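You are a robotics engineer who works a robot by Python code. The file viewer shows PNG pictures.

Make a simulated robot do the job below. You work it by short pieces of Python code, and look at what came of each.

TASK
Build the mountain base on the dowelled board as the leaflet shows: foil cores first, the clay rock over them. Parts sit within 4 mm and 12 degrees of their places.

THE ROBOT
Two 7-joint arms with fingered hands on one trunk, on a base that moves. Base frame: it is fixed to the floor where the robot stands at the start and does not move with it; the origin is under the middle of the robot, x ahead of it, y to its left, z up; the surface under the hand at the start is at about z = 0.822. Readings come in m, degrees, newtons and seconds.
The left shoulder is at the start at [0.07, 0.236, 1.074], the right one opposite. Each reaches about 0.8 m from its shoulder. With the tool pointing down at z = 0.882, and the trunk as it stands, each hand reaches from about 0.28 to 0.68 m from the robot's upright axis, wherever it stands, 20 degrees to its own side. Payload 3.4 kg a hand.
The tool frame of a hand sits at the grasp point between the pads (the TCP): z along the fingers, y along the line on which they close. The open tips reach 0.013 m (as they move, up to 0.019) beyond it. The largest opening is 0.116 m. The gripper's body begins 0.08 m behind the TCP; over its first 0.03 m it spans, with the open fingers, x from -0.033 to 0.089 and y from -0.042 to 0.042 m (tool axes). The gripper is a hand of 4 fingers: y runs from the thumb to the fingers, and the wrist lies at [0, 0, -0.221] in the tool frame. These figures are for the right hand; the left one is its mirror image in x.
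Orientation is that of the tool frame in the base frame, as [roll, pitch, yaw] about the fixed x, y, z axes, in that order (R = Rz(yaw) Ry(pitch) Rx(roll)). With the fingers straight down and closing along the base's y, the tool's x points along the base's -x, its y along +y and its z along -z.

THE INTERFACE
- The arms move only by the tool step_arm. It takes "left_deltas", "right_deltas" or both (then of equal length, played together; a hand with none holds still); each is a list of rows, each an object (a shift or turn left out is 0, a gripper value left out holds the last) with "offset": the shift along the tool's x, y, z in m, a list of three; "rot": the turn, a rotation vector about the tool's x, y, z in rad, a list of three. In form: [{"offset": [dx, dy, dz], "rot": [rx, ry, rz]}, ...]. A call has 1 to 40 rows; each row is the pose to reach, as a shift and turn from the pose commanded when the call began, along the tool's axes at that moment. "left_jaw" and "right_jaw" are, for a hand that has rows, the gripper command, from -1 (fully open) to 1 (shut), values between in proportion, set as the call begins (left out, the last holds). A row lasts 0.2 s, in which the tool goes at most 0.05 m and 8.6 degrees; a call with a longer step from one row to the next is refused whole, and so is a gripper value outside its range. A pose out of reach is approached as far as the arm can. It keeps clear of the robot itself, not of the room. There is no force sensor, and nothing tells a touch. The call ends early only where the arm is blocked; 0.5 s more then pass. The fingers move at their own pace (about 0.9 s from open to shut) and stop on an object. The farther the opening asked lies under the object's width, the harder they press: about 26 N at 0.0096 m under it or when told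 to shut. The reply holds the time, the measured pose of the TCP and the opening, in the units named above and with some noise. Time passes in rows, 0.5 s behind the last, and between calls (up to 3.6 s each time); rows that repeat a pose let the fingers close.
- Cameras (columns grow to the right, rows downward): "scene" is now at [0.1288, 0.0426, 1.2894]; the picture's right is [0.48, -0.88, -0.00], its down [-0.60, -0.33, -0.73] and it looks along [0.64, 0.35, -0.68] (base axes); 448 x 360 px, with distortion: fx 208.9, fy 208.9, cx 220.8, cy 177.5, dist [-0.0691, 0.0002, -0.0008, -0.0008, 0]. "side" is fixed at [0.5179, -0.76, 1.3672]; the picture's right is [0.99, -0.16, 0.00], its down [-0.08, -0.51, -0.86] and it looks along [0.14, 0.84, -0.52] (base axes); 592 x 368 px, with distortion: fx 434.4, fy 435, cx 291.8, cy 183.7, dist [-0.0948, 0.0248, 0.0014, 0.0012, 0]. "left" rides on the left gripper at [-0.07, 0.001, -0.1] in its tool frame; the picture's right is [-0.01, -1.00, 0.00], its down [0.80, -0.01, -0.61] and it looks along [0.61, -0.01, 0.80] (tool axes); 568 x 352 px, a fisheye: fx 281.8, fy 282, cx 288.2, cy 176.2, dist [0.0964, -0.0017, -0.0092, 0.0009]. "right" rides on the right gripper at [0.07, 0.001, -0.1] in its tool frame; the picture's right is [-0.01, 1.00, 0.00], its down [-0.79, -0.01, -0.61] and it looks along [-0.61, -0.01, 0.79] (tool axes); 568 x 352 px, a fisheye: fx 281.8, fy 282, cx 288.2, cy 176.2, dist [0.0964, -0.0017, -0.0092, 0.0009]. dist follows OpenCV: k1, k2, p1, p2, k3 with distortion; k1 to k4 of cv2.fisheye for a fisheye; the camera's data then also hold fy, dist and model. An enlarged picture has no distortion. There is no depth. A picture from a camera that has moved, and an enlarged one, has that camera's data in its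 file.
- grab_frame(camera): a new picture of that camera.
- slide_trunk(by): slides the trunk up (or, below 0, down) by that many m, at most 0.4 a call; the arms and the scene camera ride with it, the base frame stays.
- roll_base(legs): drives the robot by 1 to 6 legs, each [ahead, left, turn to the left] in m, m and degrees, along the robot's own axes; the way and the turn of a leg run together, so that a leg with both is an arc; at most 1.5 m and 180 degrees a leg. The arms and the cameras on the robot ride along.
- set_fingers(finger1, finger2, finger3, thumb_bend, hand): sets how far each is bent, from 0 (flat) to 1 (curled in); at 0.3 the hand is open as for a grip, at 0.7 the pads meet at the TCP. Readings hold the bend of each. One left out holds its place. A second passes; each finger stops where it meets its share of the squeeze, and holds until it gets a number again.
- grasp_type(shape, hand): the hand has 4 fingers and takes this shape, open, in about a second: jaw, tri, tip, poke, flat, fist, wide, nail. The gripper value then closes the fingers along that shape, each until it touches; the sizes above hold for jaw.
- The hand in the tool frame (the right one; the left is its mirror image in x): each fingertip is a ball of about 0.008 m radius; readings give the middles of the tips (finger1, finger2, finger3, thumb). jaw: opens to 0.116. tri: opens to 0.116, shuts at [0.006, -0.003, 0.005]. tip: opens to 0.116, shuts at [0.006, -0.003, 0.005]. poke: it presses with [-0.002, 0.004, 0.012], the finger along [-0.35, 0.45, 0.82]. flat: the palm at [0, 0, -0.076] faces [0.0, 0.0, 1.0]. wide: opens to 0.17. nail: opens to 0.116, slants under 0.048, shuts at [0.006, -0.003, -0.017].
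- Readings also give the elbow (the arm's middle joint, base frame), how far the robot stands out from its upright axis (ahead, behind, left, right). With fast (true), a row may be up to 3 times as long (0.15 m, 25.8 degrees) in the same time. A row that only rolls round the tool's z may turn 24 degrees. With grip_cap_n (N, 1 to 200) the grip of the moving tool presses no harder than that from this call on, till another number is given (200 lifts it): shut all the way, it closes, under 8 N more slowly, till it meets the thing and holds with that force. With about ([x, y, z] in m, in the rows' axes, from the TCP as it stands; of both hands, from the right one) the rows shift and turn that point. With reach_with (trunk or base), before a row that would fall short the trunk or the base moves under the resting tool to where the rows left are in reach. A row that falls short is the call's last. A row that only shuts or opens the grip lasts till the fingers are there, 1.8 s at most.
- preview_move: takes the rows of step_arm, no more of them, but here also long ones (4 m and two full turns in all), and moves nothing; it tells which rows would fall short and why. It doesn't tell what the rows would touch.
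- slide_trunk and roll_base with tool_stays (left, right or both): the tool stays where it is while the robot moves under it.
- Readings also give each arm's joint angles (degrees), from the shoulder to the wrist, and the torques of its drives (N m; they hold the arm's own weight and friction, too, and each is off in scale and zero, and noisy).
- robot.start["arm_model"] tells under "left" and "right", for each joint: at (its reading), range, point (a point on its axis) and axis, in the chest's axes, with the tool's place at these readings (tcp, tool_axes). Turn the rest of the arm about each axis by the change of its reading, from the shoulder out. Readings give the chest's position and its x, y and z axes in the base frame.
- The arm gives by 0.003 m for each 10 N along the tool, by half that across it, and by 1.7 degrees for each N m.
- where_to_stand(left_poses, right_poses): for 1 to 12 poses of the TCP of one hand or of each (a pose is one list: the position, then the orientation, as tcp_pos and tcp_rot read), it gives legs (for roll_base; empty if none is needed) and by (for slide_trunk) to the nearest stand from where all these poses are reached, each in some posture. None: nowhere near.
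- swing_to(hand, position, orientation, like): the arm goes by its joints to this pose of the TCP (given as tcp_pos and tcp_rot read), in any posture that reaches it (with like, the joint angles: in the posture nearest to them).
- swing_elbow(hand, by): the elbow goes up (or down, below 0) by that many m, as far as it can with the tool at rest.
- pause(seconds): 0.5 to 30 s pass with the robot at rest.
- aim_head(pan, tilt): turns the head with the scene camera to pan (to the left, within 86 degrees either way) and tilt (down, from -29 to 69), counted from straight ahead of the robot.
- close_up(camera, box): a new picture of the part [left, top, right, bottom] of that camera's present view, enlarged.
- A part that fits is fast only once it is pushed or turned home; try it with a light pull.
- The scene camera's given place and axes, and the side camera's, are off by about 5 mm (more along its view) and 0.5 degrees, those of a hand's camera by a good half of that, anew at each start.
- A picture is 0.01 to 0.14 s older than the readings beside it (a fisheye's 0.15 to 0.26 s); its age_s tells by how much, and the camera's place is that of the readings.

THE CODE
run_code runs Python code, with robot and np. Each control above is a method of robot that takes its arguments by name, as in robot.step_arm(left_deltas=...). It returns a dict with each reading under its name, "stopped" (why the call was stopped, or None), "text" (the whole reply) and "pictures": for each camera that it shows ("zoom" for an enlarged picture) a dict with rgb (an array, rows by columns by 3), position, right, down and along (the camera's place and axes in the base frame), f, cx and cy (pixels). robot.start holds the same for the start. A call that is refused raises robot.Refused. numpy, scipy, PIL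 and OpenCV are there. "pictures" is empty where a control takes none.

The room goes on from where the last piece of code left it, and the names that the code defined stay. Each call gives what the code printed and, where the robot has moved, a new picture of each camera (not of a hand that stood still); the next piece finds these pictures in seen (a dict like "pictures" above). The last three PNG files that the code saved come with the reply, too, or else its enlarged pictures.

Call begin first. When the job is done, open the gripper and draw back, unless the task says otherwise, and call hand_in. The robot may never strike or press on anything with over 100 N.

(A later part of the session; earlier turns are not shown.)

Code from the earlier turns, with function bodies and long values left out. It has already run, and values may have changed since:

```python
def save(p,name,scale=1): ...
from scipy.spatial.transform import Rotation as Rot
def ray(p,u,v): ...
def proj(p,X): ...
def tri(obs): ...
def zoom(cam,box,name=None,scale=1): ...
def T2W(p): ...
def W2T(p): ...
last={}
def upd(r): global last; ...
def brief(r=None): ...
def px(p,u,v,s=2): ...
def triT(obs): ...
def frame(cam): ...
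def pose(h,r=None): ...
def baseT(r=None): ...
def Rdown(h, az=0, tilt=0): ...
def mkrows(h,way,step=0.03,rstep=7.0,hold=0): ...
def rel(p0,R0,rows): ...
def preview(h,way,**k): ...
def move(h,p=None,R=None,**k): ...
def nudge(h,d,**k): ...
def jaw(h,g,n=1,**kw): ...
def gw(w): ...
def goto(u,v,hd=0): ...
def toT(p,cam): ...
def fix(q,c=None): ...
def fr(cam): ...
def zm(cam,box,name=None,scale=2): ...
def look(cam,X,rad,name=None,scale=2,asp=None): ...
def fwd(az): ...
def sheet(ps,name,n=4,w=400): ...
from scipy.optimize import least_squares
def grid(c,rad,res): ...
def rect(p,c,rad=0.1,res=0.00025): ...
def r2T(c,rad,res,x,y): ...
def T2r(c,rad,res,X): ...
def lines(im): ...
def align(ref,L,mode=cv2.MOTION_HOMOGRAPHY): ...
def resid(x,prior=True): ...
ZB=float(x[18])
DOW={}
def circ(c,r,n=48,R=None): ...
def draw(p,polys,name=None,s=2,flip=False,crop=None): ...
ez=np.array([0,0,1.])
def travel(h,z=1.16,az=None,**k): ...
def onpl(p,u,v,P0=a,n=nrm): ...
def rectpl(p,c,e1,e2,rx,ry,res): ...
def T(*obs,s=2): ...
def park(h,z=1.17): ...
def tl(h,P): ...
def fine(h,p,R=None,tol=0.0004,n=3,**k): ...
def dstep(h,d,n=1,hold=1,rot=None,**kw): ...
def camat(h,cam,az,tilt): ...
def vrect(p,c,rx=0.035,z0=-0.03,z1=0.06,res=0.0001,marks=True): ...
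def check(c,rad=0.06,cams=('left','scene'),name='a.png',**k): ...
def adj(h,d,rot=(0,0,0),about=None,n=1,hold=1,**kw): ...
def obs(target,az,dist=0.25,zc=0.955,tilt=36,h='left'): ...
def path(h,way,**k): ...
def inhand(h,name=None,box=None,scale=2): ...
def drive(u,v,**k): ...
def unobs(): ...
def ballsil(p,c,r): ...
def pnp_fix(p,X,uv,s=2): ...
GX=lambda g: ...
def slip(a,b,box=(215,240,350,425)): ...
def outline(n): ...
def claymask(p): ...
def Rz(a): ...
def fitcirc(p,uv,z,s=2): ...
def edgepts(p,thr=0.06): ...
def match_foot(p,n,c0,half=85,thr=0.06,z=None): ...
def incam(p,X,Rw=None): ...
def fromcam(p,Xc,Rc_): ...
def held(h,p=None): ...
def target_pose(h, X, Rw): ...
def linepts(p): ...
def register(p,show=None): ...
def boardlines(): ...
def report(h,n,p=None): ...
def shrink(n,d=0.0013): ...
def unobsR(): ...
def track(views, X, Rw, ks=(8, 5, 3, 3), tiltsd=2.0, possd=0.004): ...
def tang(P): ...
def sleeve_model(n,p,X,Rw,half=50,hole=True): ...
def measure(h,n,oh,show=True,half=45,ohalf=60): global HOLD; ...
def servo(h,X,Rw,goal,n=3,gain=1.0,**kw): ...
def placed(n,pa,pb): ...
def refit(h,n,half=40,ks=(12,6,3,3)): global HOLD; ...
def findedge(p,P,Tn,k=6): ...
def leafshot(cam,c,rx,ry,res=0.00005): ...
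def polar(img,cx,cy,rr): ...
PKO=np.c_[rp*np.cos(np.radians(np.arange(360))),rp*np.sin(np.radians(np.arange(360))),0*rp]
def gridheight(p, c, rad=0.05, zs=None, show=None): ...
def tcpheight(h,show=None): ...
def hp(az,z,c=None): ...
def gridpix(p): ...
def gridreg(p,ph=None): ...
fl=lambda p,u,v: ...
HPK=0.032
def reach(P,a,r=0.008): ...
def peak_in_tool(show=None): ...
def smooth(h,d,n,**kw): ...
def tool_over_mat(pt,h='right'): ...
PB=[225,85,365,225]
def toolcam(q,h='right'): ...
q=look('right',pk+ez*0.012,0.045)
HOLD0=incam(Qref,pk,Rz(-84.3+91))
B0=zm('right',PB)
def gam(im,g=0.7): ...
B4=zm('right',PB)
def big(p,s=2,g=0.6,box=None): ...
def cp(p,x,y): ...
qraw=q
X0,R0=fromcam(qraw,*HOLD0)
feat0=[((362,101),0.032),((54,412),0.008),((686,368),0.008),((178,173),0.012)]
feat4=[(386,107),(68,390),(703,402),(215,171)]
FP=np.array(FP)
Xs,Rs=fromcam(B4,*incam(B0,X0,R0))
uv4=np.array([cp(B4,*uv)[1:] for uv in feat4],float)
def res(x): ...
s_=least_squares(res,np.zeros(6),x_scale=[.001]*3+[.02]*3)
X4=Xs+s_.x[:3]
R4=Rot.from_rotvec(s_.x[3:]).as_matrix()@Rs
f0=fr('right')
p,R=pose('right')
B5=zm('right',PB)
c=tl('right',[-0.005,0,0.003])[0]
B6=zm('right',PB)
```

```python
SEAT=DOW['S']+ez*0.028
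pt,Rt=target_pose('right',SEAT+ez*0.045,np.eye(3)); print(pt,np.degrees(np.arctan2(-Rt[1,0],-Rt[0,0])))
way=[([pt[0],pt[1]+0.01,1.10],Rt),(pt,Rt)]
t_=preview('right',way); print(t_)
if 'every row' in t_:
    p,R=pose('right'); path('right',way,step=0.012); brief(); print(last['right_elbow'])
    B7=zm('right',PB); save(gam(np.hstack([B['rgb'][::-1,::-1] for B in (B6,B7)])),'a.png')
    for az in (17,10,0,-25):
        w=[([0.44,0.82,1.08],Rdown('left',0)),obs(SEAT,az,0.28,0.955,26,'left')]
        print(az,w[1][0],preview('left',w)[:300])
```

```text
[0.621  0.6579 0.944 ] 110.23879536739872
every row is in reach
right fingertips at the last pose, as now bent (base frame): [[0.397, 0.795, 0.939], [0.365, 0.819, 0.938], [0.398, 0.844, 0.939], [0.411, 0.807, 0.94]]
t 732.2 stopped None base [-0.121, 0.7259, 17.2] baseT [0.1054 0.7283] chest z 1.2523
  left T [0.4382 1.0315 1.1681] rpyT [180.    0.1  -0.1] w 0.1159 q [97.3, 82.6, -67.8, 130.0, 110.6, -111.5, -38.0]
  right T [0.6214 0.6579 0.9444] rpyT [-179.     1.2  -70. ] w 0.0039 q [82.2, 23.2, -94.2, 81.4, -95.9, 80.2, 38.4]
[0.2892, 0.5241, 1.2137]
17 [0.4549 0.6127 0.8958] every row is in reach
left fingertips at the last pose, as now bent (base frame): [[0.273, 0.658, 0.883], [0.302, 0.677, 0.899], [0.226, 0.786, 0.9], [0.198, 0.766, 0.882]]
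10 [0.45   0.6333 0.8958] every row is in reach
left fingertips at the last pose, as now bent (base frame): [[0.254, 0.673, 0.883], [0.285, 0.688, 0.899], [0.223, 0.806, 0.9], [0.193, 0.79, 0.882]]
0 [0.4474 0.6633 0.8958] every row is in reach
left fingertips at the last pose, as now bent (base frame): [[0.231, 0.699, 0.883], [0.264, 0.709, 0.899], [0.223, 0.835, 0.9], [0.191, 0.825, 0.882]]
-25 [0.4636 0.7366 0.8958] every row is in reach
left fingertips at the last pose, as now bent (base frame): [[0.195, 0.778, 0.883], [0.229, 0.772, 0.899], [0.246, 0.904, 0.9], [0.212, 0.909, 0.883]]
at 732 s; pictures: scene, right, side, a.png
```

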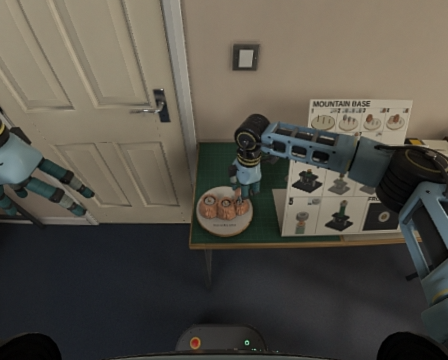

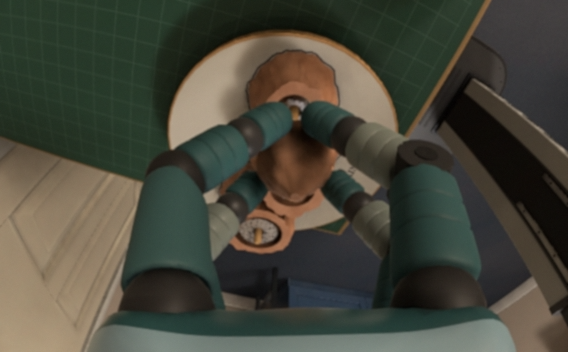

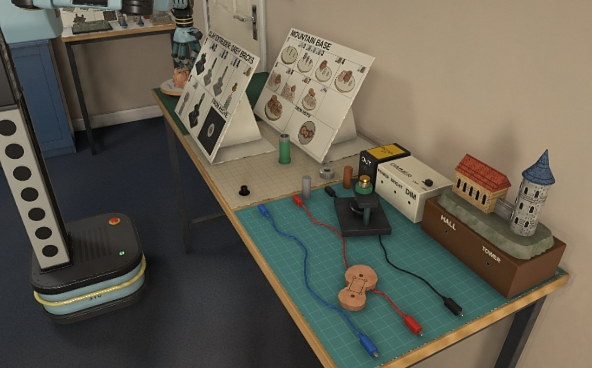

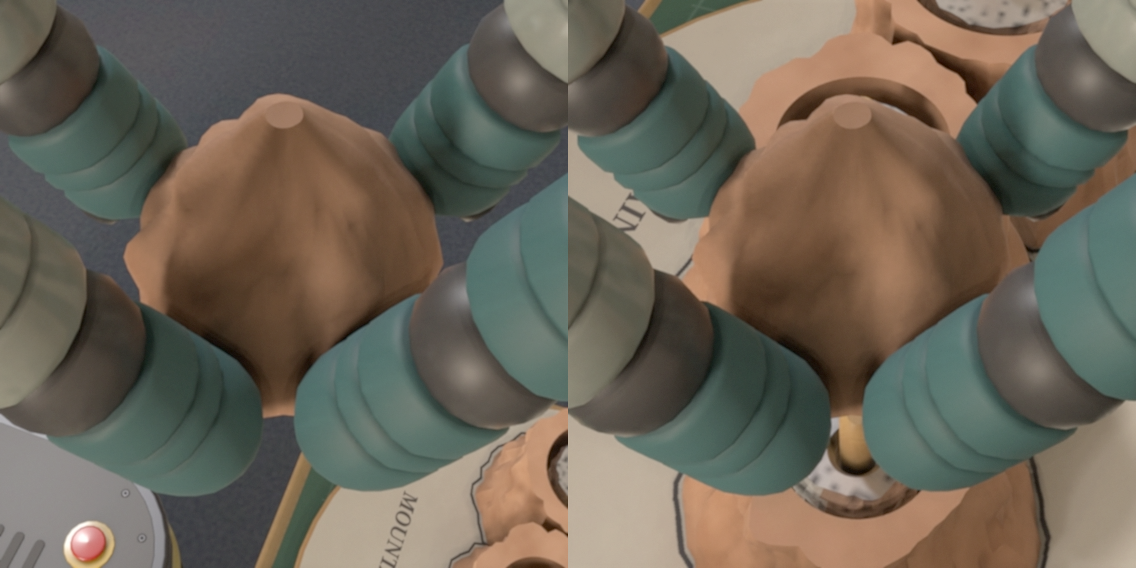

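```python
w=[([0.44,0.82,1.08],Rdown('left',0)),obs(SEAT,17,0.28,0.955,26,'left')]
path('left',w,step=0.03); brief()
def peakpose(show=True,rad=0.06):
    q=zm('right',[150,0,420,250]); Q=register(q)
    X,Rw=held('right',Q)
    po=look('left',SEAT+ez*0.015,0.075); Po=register(po)
    print('hand cam: foot - seat mm',((X-SEAT)*1000).round(2),'rot',Rot.from_matrix(Rw).as_rotvec(degrees=True).round(2))
    G=PKO@Rz(-91).T
    pl=boardlines()+[X+G@Rw.T,[X+Rw[:,2]*HPK],[X],[DOW['S']+ez*0.037],[DOW['M']+ez*0.055],[DOW['L']+ez*0.055]]
    if show: draw(Q,pl,'a.png',flip=True); draw(Po,pl,'b.png',flip=True)
    return X,Rw,Q,Po
X,Rw,Qh,Po=peakpose()
```

```text
t 736.4 stopped None base [-0.121, 0.7259, 17.2] baseT [0.1054 0.7283] chest z 1.2529
  left T [0.4561 0.6106 0.8957] rpyT [-179.8  -26.    17. ] w 0.1159 q [75.1, -14.8, -108.4, 88.9, 54.6, -91.6, 37.9]
  right T [0.6225 0.6568 0.9434] rpyT [-178.9    1.2  -70. ] w 0.0039 q [82.0, 23.1, -94.3, 81.3, -96.1, 79.9, 38.4]
register right 281 inl 0.77 shift mm [ 0.3   0.41 -0.08] yaw 0.25
register left 1552 inl 0.99 shift mm [-3.    0.93 -0.74] yaw -0.25
hand cam: foot - seat mm [-0.07 -1.63 44.99] rot [ 0.09 -0.13 -0.07]
at 736 s; pictures: scene, left, side, a.png, b.png
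```

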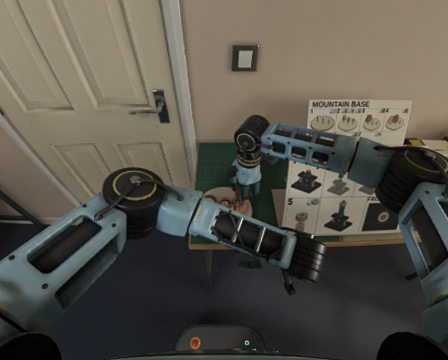

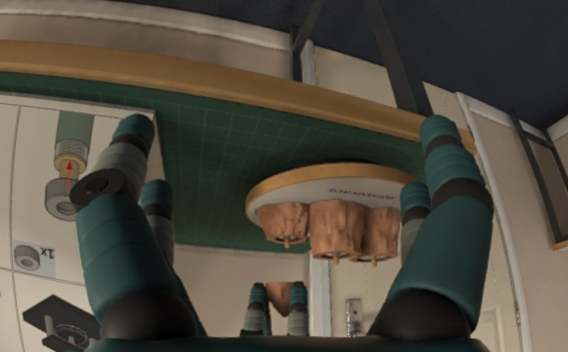

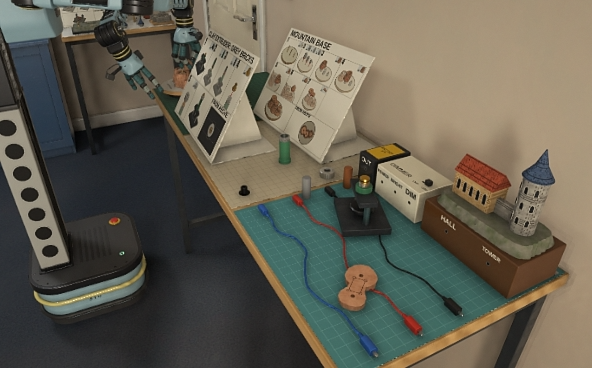

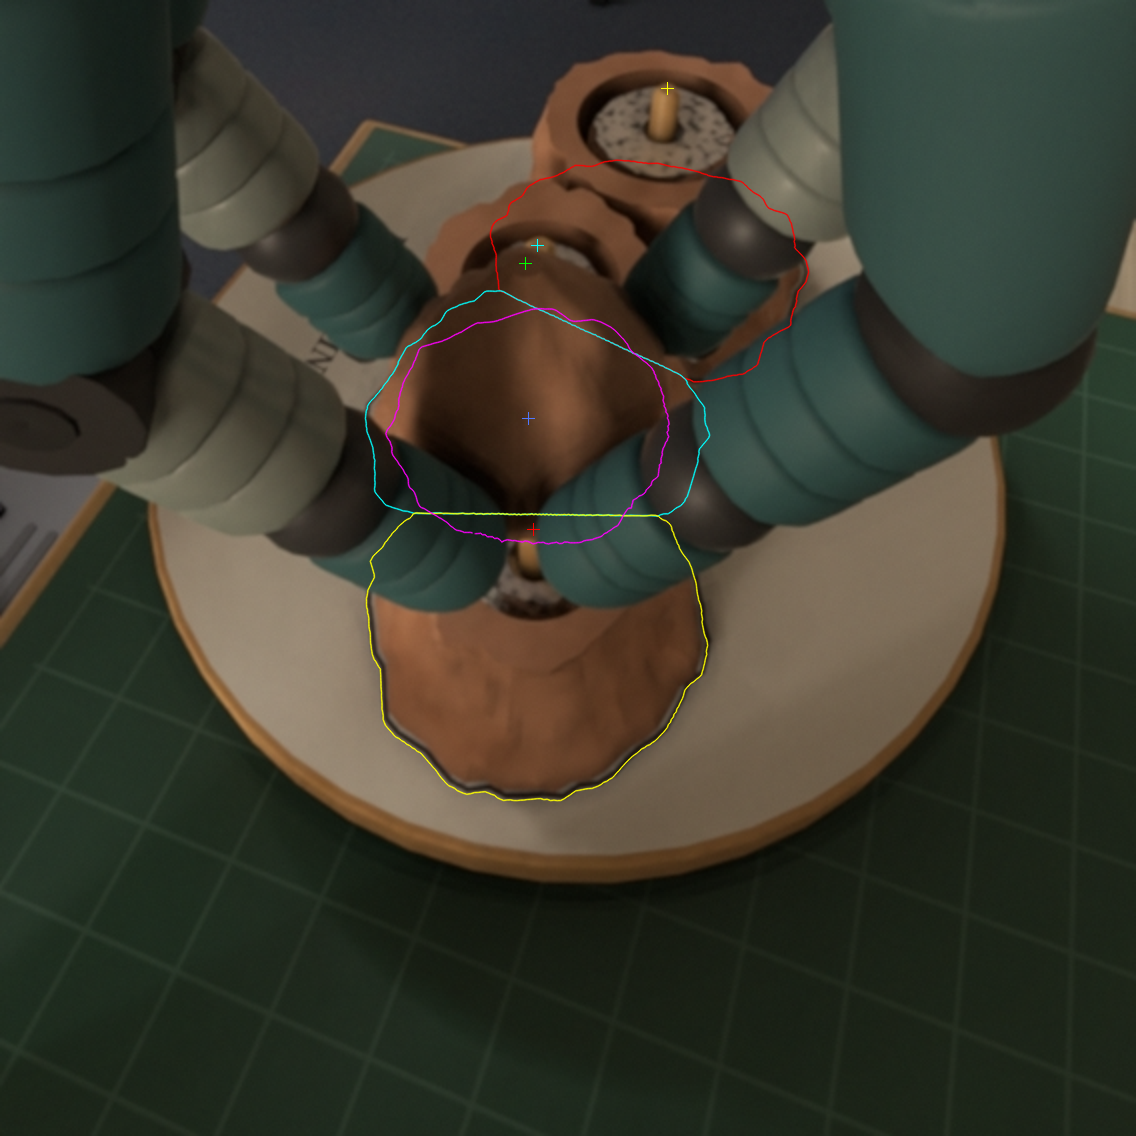

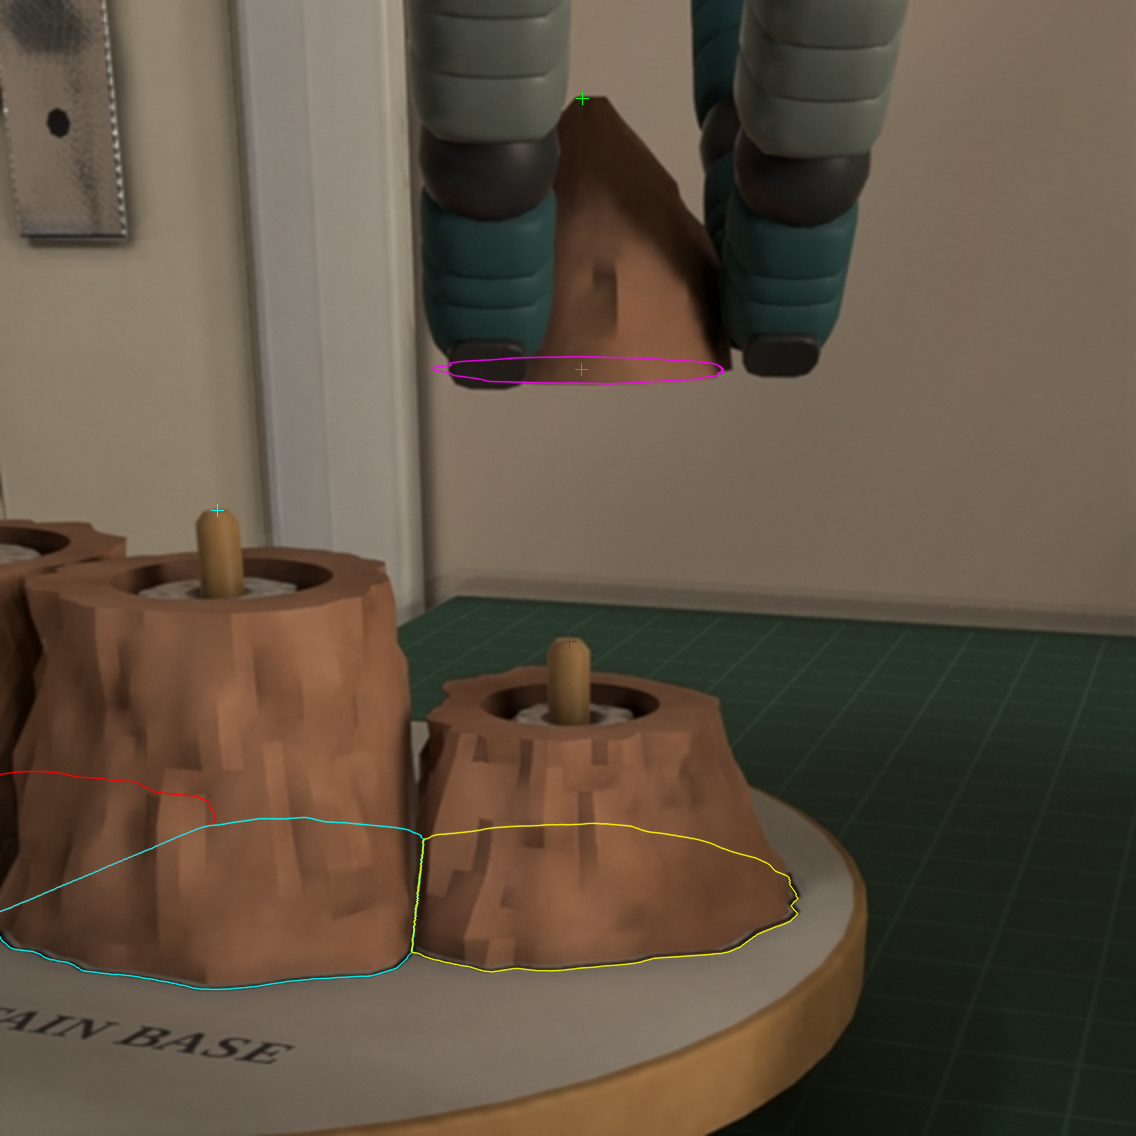

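```python
print(dstep('right',0.0028*fwd(107)+np.array([0,0,-0.032]),n=8,hold=2))
X,Rw,Qh,Po=peakpose()
po=look('left',SEAT+ez*0.015,0.035); im,e=vrect(Po,SEAT,rx=0.04,z0=-0.015,z1=0.055); save(im,'c.png')
```

```text
[-0.0023  0.0033 -0.0312]
register right 734 inl 0.99 shift mm [-0.39 -1.9  -1.08] yaw -0.01
register left 1187 inl 0.57 shift mm [-14.35   9.02   2.6 ] yaw -2.39
hand cam: foot - seat mm [-0.82  1.19 13.82] rot [ 0.24 -0.02 -0.24]
at 739 s; pictures: scene, right, side, a.png, b.png, c.png
```

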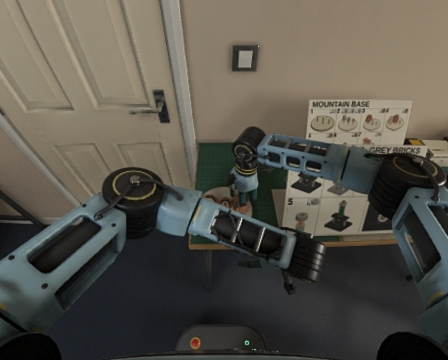

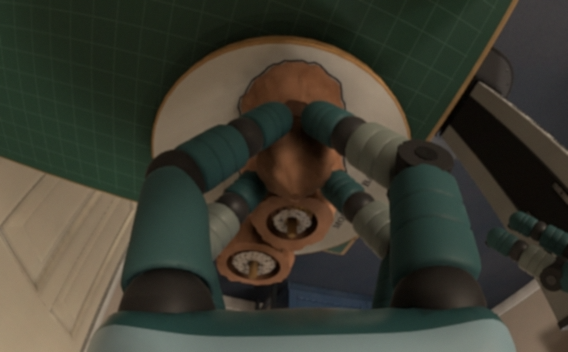

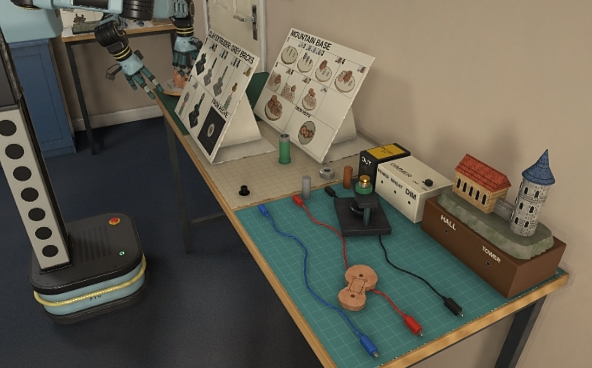

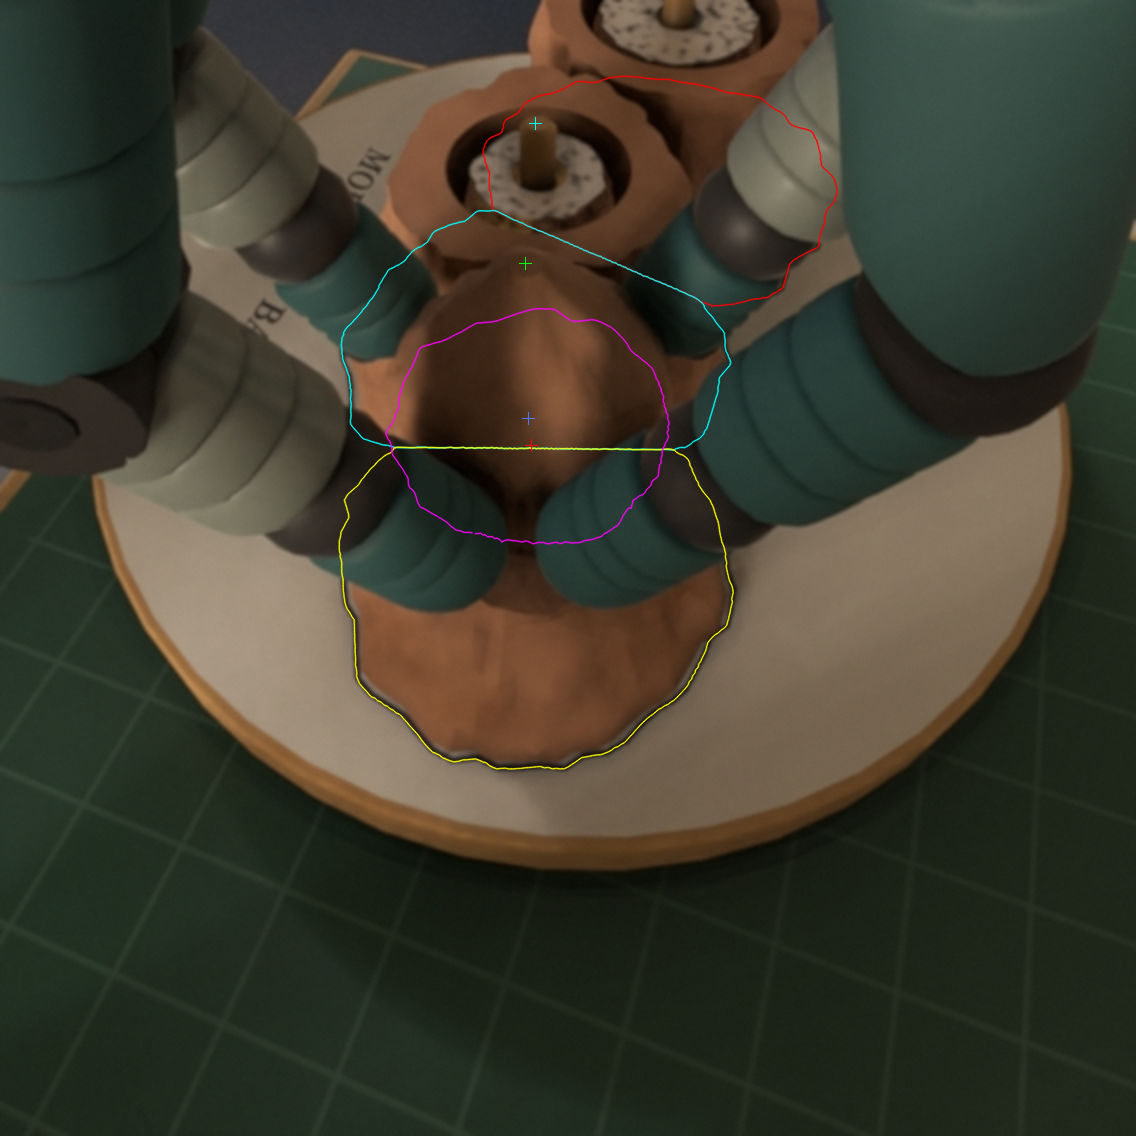

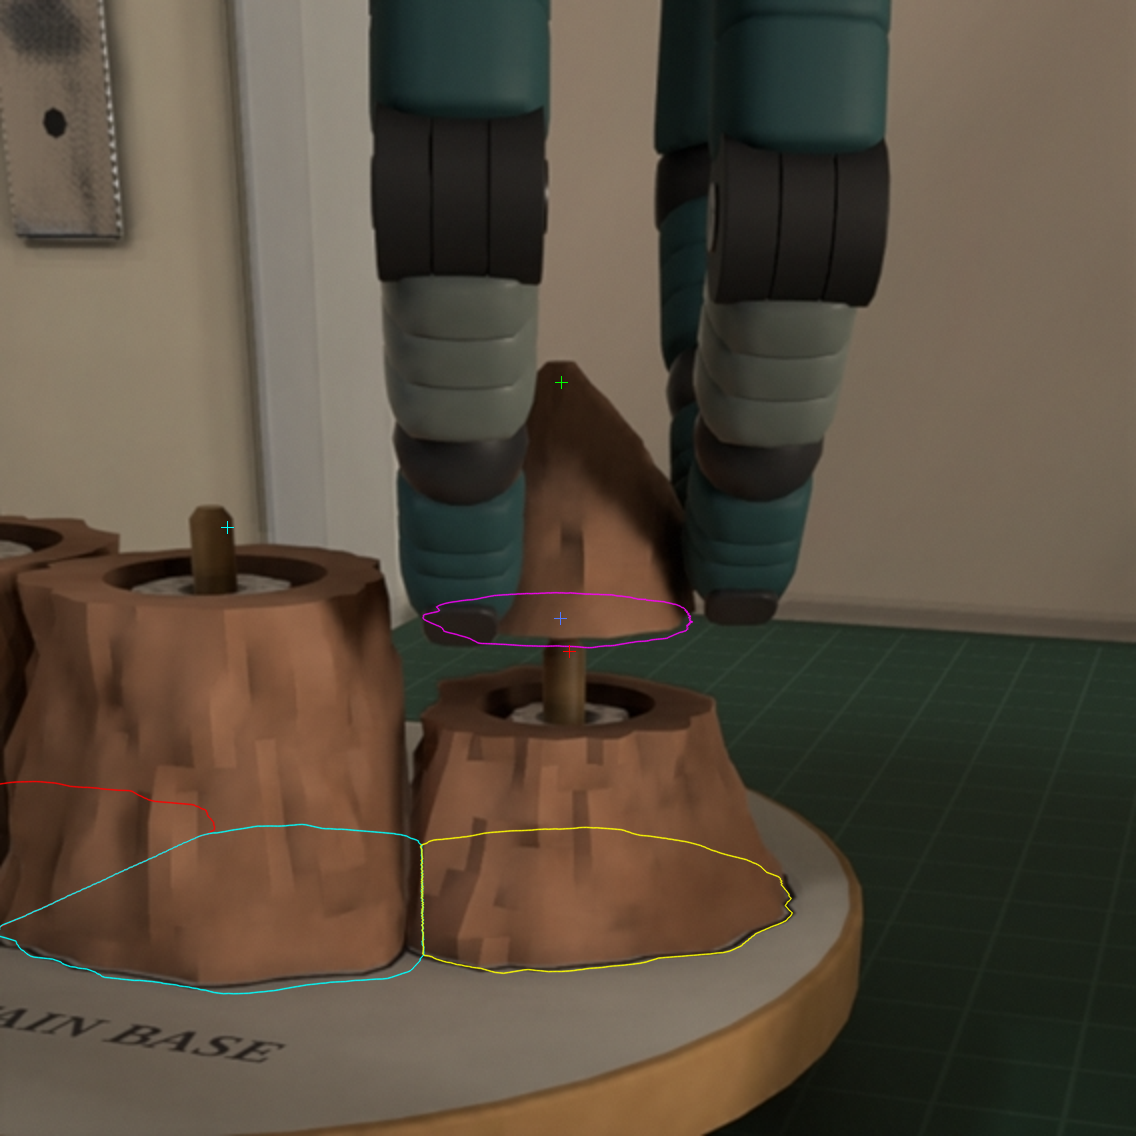

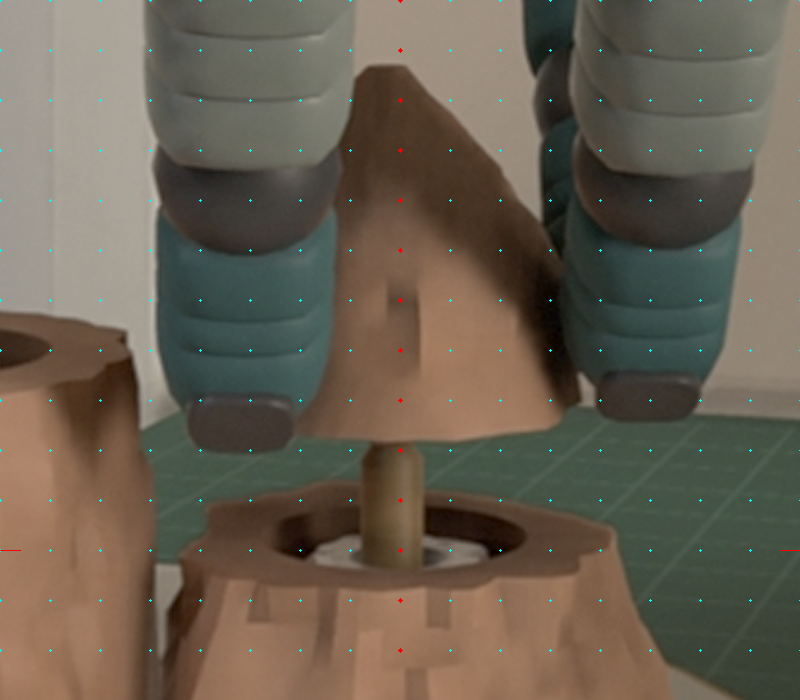

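```python
OB=[255,205,345,295]
def ob(): 
    return look('left',SEAT+ez*0.012,0.05)
O0=ob(); B8=zm('right',PB)
print(dstep('right',-0.0004*fwd(107)+0.0003*fwd(20)+np.array([0,0,-0.008]),n=5,hold=2))
O1=ob(); B9=zm('right',PB)
save(gam(np.hstack([B['rgb'][::-1,::-1] for B in (O0,O1)])),'a.png')
save(gam(np.hstack([B['rgb'][::-1,::-1] for B in (B8,B9)])),'b.png')
Q=register(zm('right',[150,0,420,250])); X,Rw=held('right',Q); print(((X-SEAT)*1000).round(2),Rot.from_matrix(Rw).as_rotvec(degrees=True).round(2))
```

```text
[ 0.0003 -0.0003 -0.0078]
register right 1038 inl 0.87 shift mm [-0.49 -0.65  0.44] yaw -0.08
[-0.39  1.54  5.82] [ 0.2   0.01 -0.34]
at 741 s; pictures: scene, right, side, a.png, b.png
```

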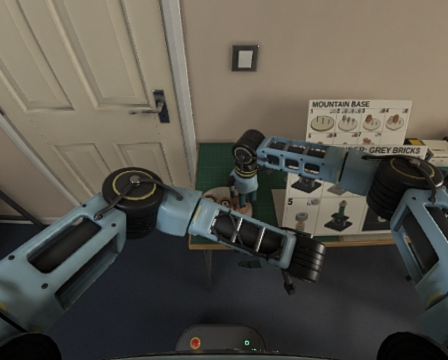

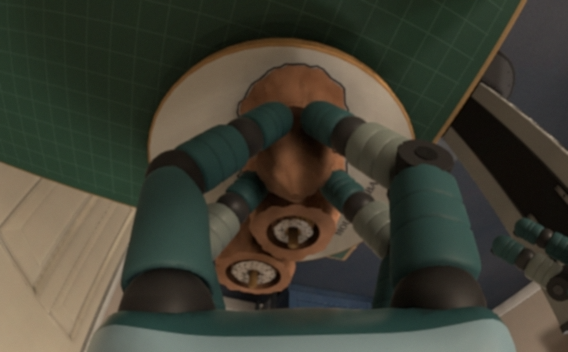

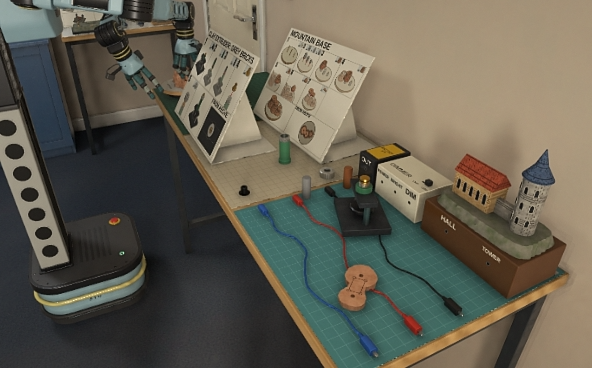

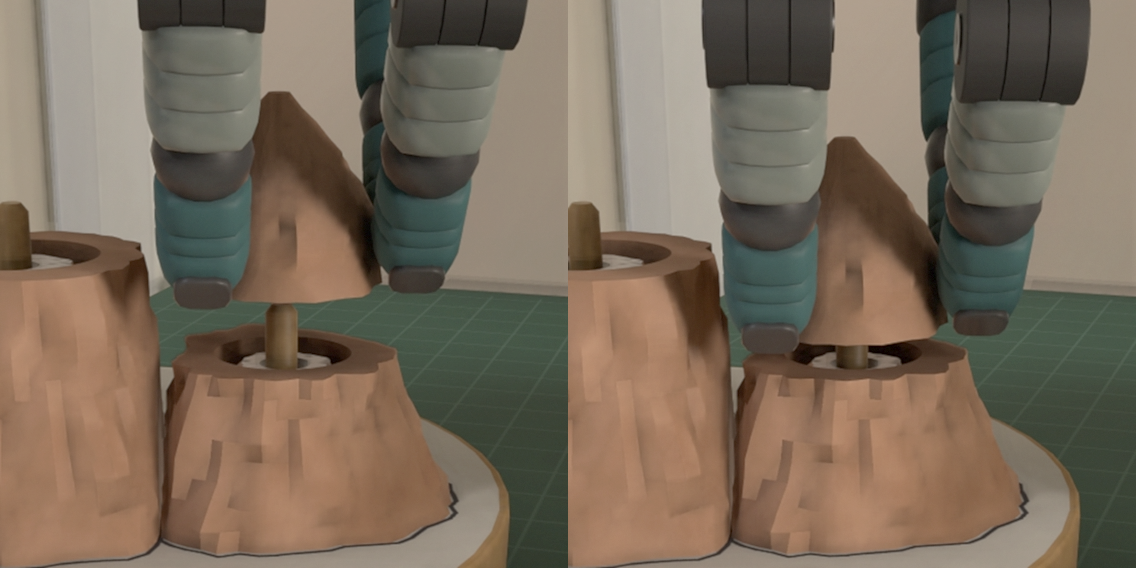

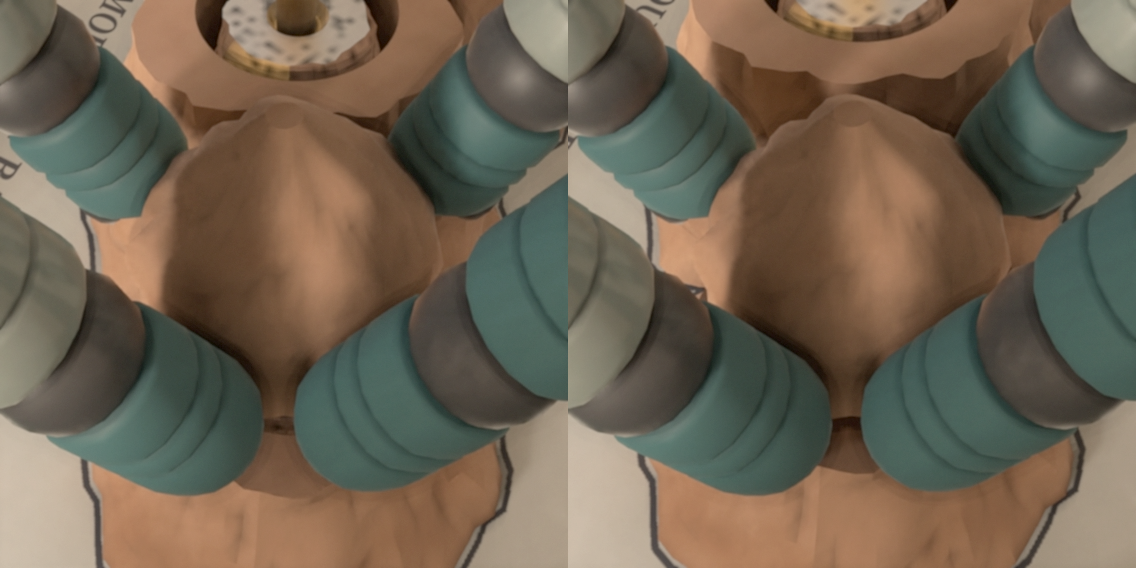

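```python
print(dstep('right',-0.001*fwd(107)+np.array([0,0,-0.0058]),n=5,hold=2))
O2=ob(); B10=zm('right',PB)
save(gam(np.hstack([B['rgb'][::-1,::-1] for B in (O1,O2)])),'a.png')
save(gam(np.hstack([B['rgb'][::-1,::-1] for B in (B9,B10)])),'b.png')
Q=register(zm('right',[150,0,420,250])); X,Rw=held('right',Q); print(((X-SEAT)*1000).round(2),Rot.from_matrix(Rw).as_rotvec(degrees=True).round(2))
```

```text
[ 0.0004  0.0003 -0.0049]
register right 1013 inl 0.79 shift mm [ 0.73 -1.42  0.2 ] yaw 0.08
[0.46 0.95 1.04] [ 0.15 -0.16 -0.19]
at 742 s; pictures: scene, right, side, a.png, b.png
```

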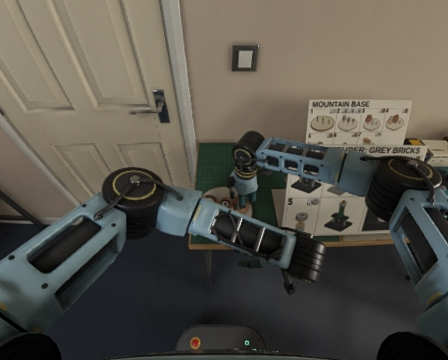

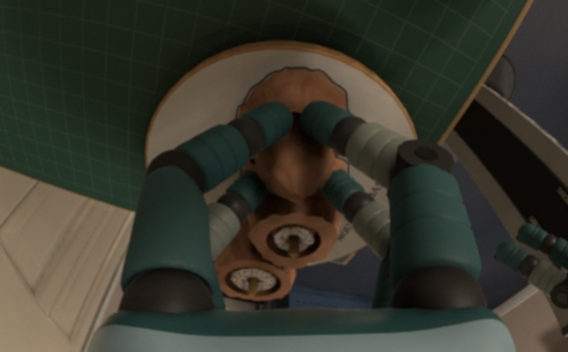

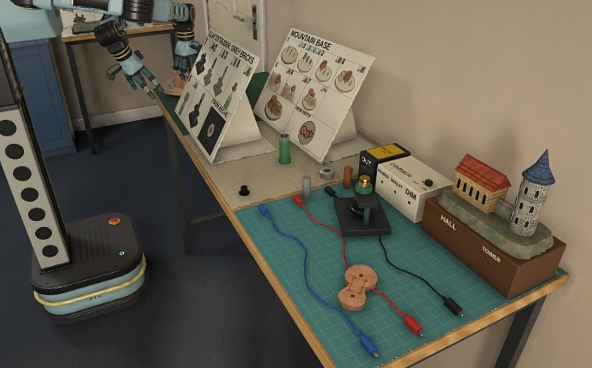

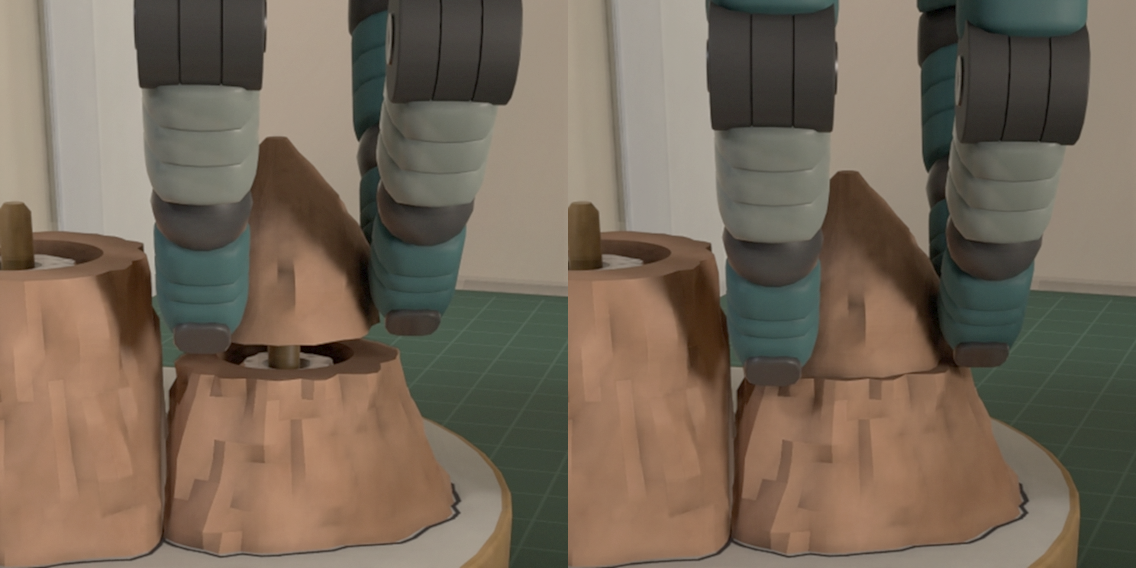

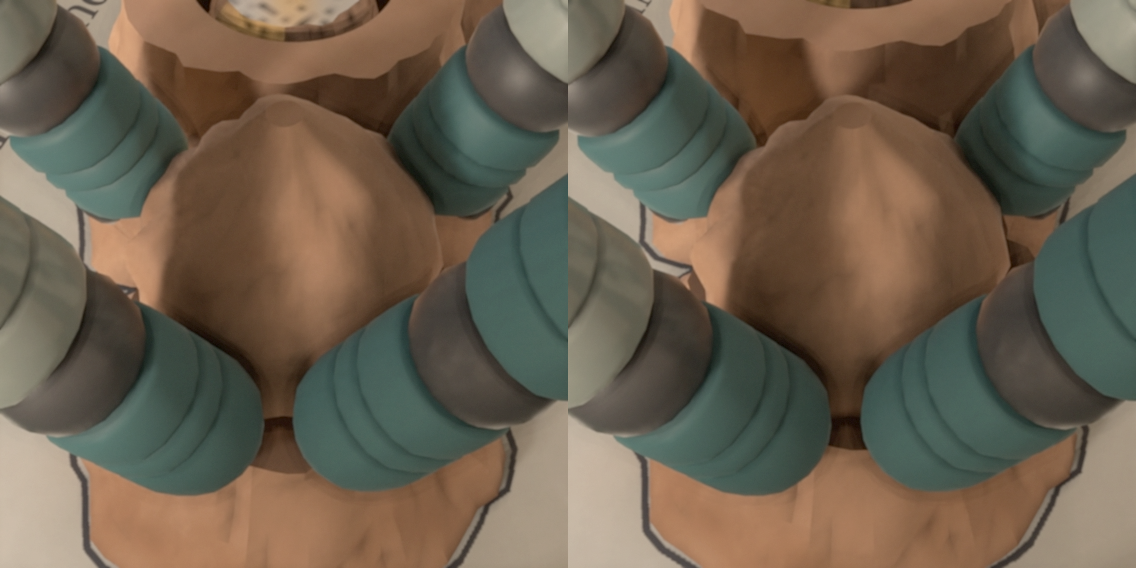

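```python
print(dstep('right',-0.0003*fwd(107)+np.array([0,0,-0.0008]),n=2,hold=2))
upd(robot.set_fingers(finger2=0.555,finger3=0.555,hand='right')); print(last['right_bend'],last['right_fingertips'])
O3=ob(); B11=zm('right',PB)
upd(robot.set_fingers(finger1=0.58,thumb_bend=0.58,hand='right')); print(last['right_bend'],last['right_fingertips'])
O4=ob(); B12=zm('right',PB)
save(gam(np.hstack([B['rgb'][::-1,::-1] for B in (O2,O3,O4)])),'a.png')
save(gam(np.hstack([B['rgb'][::-1,::-1] for B in (B10,B11,B12)])),'b.png')
```

```text
[ 0.0001 -0.0003 -0.0004]
[0.68, 0.55, 0.56, 0.68] [[0.0189, 0.011, 0.0057], [-0.019, 0.0289, 0.0064], [-0.0194, -0.0288, 0.0061], [0.0185, -0.0087, 0.004]]
[0.58, 0.55, 0.55, 0.57] [[0.0188, 0.0262, 0.0046], [-0.0183, 0.0302, 0.0046], [-0.0189, -0.0284, 0.005], [0.0183, -0.0258, 0.0049]]
at 746 s; pictures: scene, right, side, a.png, b.png
```

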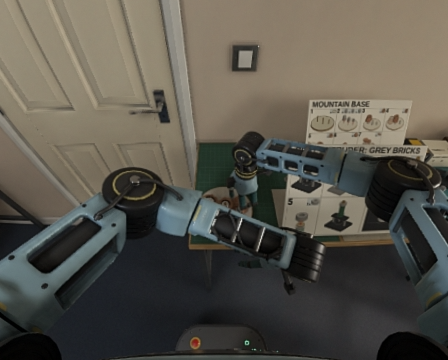

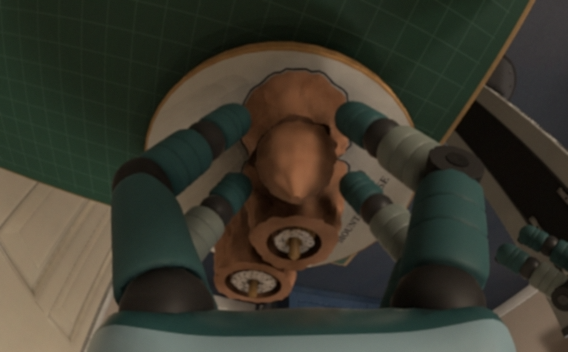

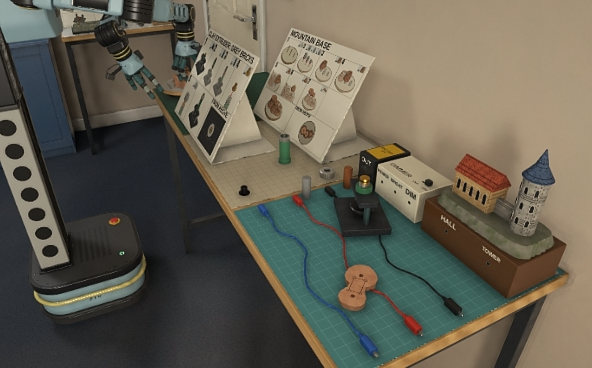

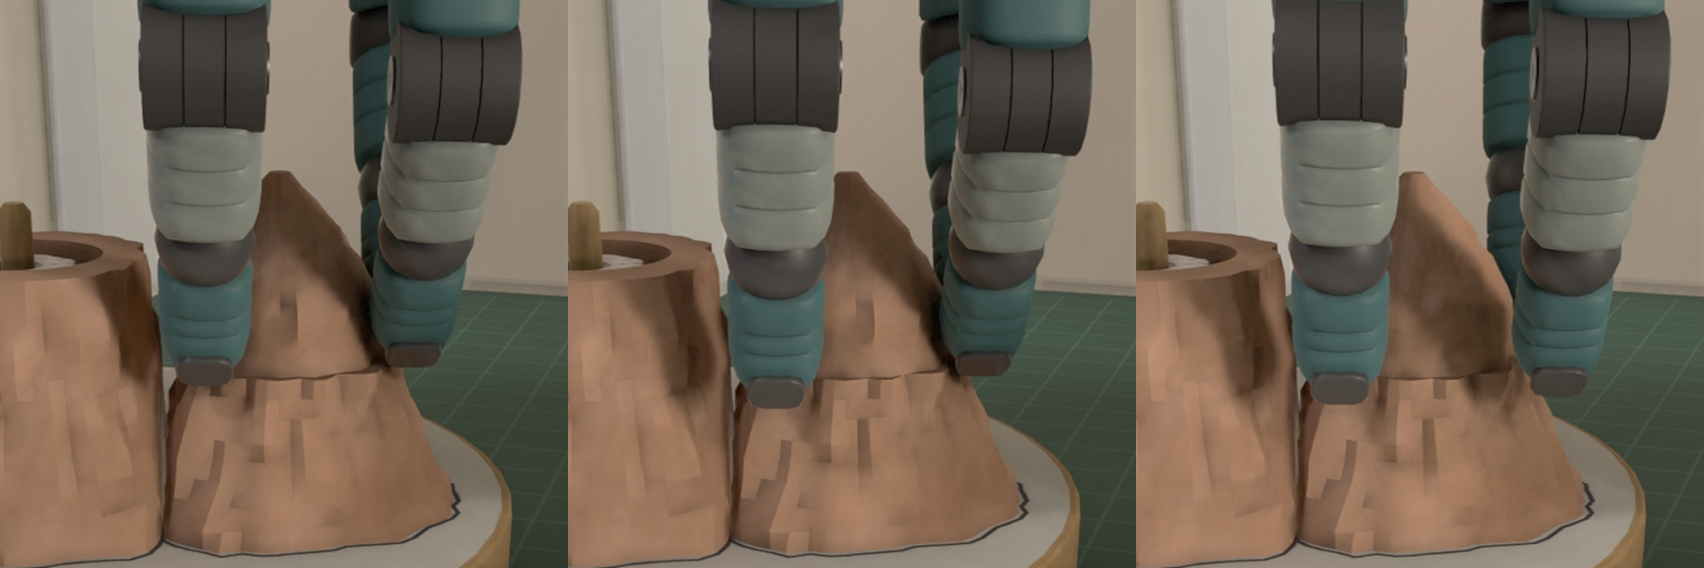

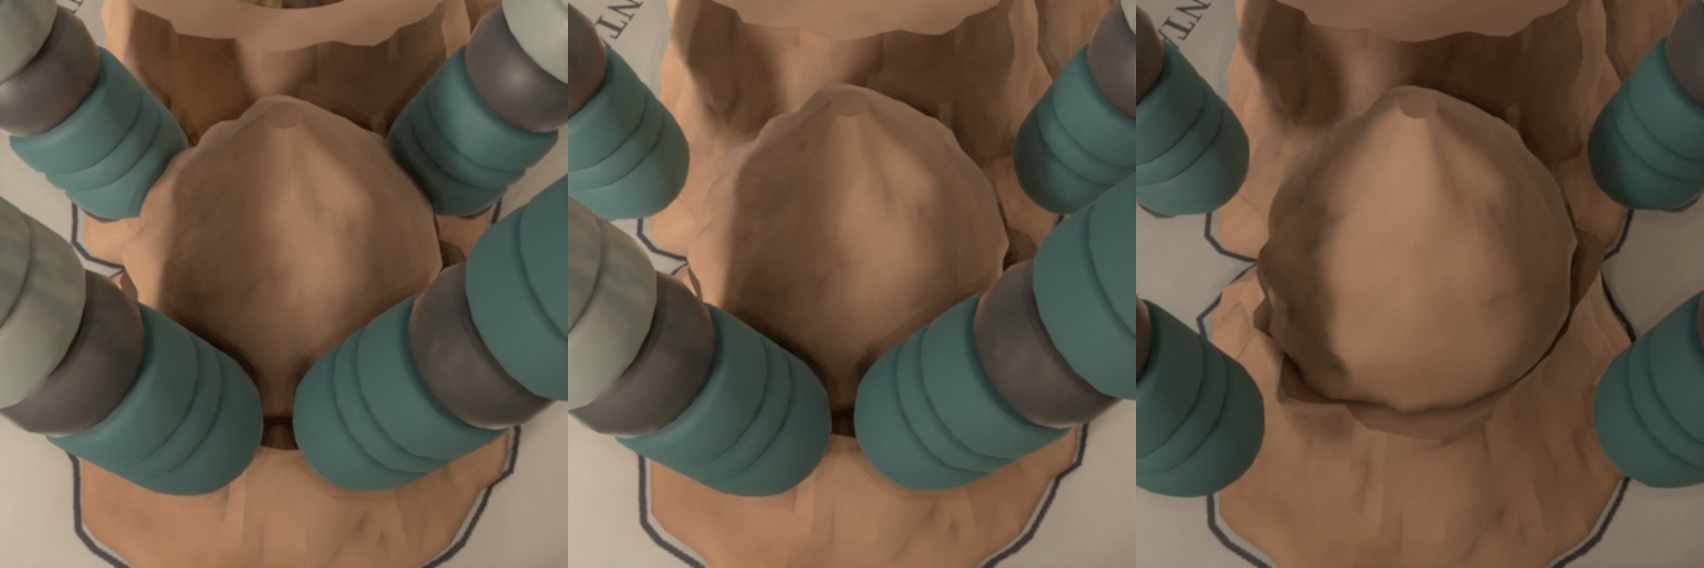

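```python
print(dstep('right',-0.0007*fwd(107)+np.array([0,0,0.02]),n=4,hold=1))
print(dstep('right',[0,0,0.05],n=3,hold=2))
jaw('right',-1,n=3)
O5=look('left',SEAT+ez*0.01,0.075); PFRONT=O5; save(gam(O5['rgb'][::-1,::-1]),'a.png',2)
path('left',[([0.44,0.74,1.0],Rdown('left',5,12)),([0.44,0.86,1.10],Rdown('left',0))],step=0.03); park('left')
w=[camat('right',[0.615,0.665,1.12],109,-12)]
print(w[0][0]); t_=preview('right',w); print(t_)
if 'every row' in t_:
    path('right',w,step=0.02); brief()
    TOP=register(look('right',np.array([0.614,0.70,ZB+0.03]),0.10)); draw(TOP,boardlines(),'b.png',flip=True)
    TOPS=look('right',SEAT+ez*0.01,0.045); save(gam(TOPS['rgb'][::-1,::-1]),'c.png',2)
```

```text
[ 0.     -0.0006  0.0209]
[-0.     -0.0001  0.0497]
[0.5995 0.7101 1.0076]
every row is in reach
right fingertips at the last pose, as now bent (base frame): [[0.314, 0.802, 1.006], [0.292, 0.831, 0.999], [0.397, 0.911, 1.0], [0.419, 0.882, 1.006]]
t 758.0 stopped None base [-0.121, 0.7259, 17.2] baseT [0.1054 0.7283] chest z 1.2573
  left T [0.4366 1.028  1.172 ] rpyT [-180.     0.4    0. ] w 0.1159 q [97.7, 82.1, -68.5, 130.5, 110.8, -111.3, -37.0]
  right T [0.5993 0.7089 1.007 ] rpyT [179.9 -12.  -70.9] w 0.1148 q [90.0, 9.0, -95.7, 79.4, -96.6, 93.6, 50.9]
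register right 2934 inl 0.99 shift mm [ 0.23  1.78 -0.04] yaw 0.13
at 758 s; pictures: scene, right, left, side, a.png, b.png, c.png
```

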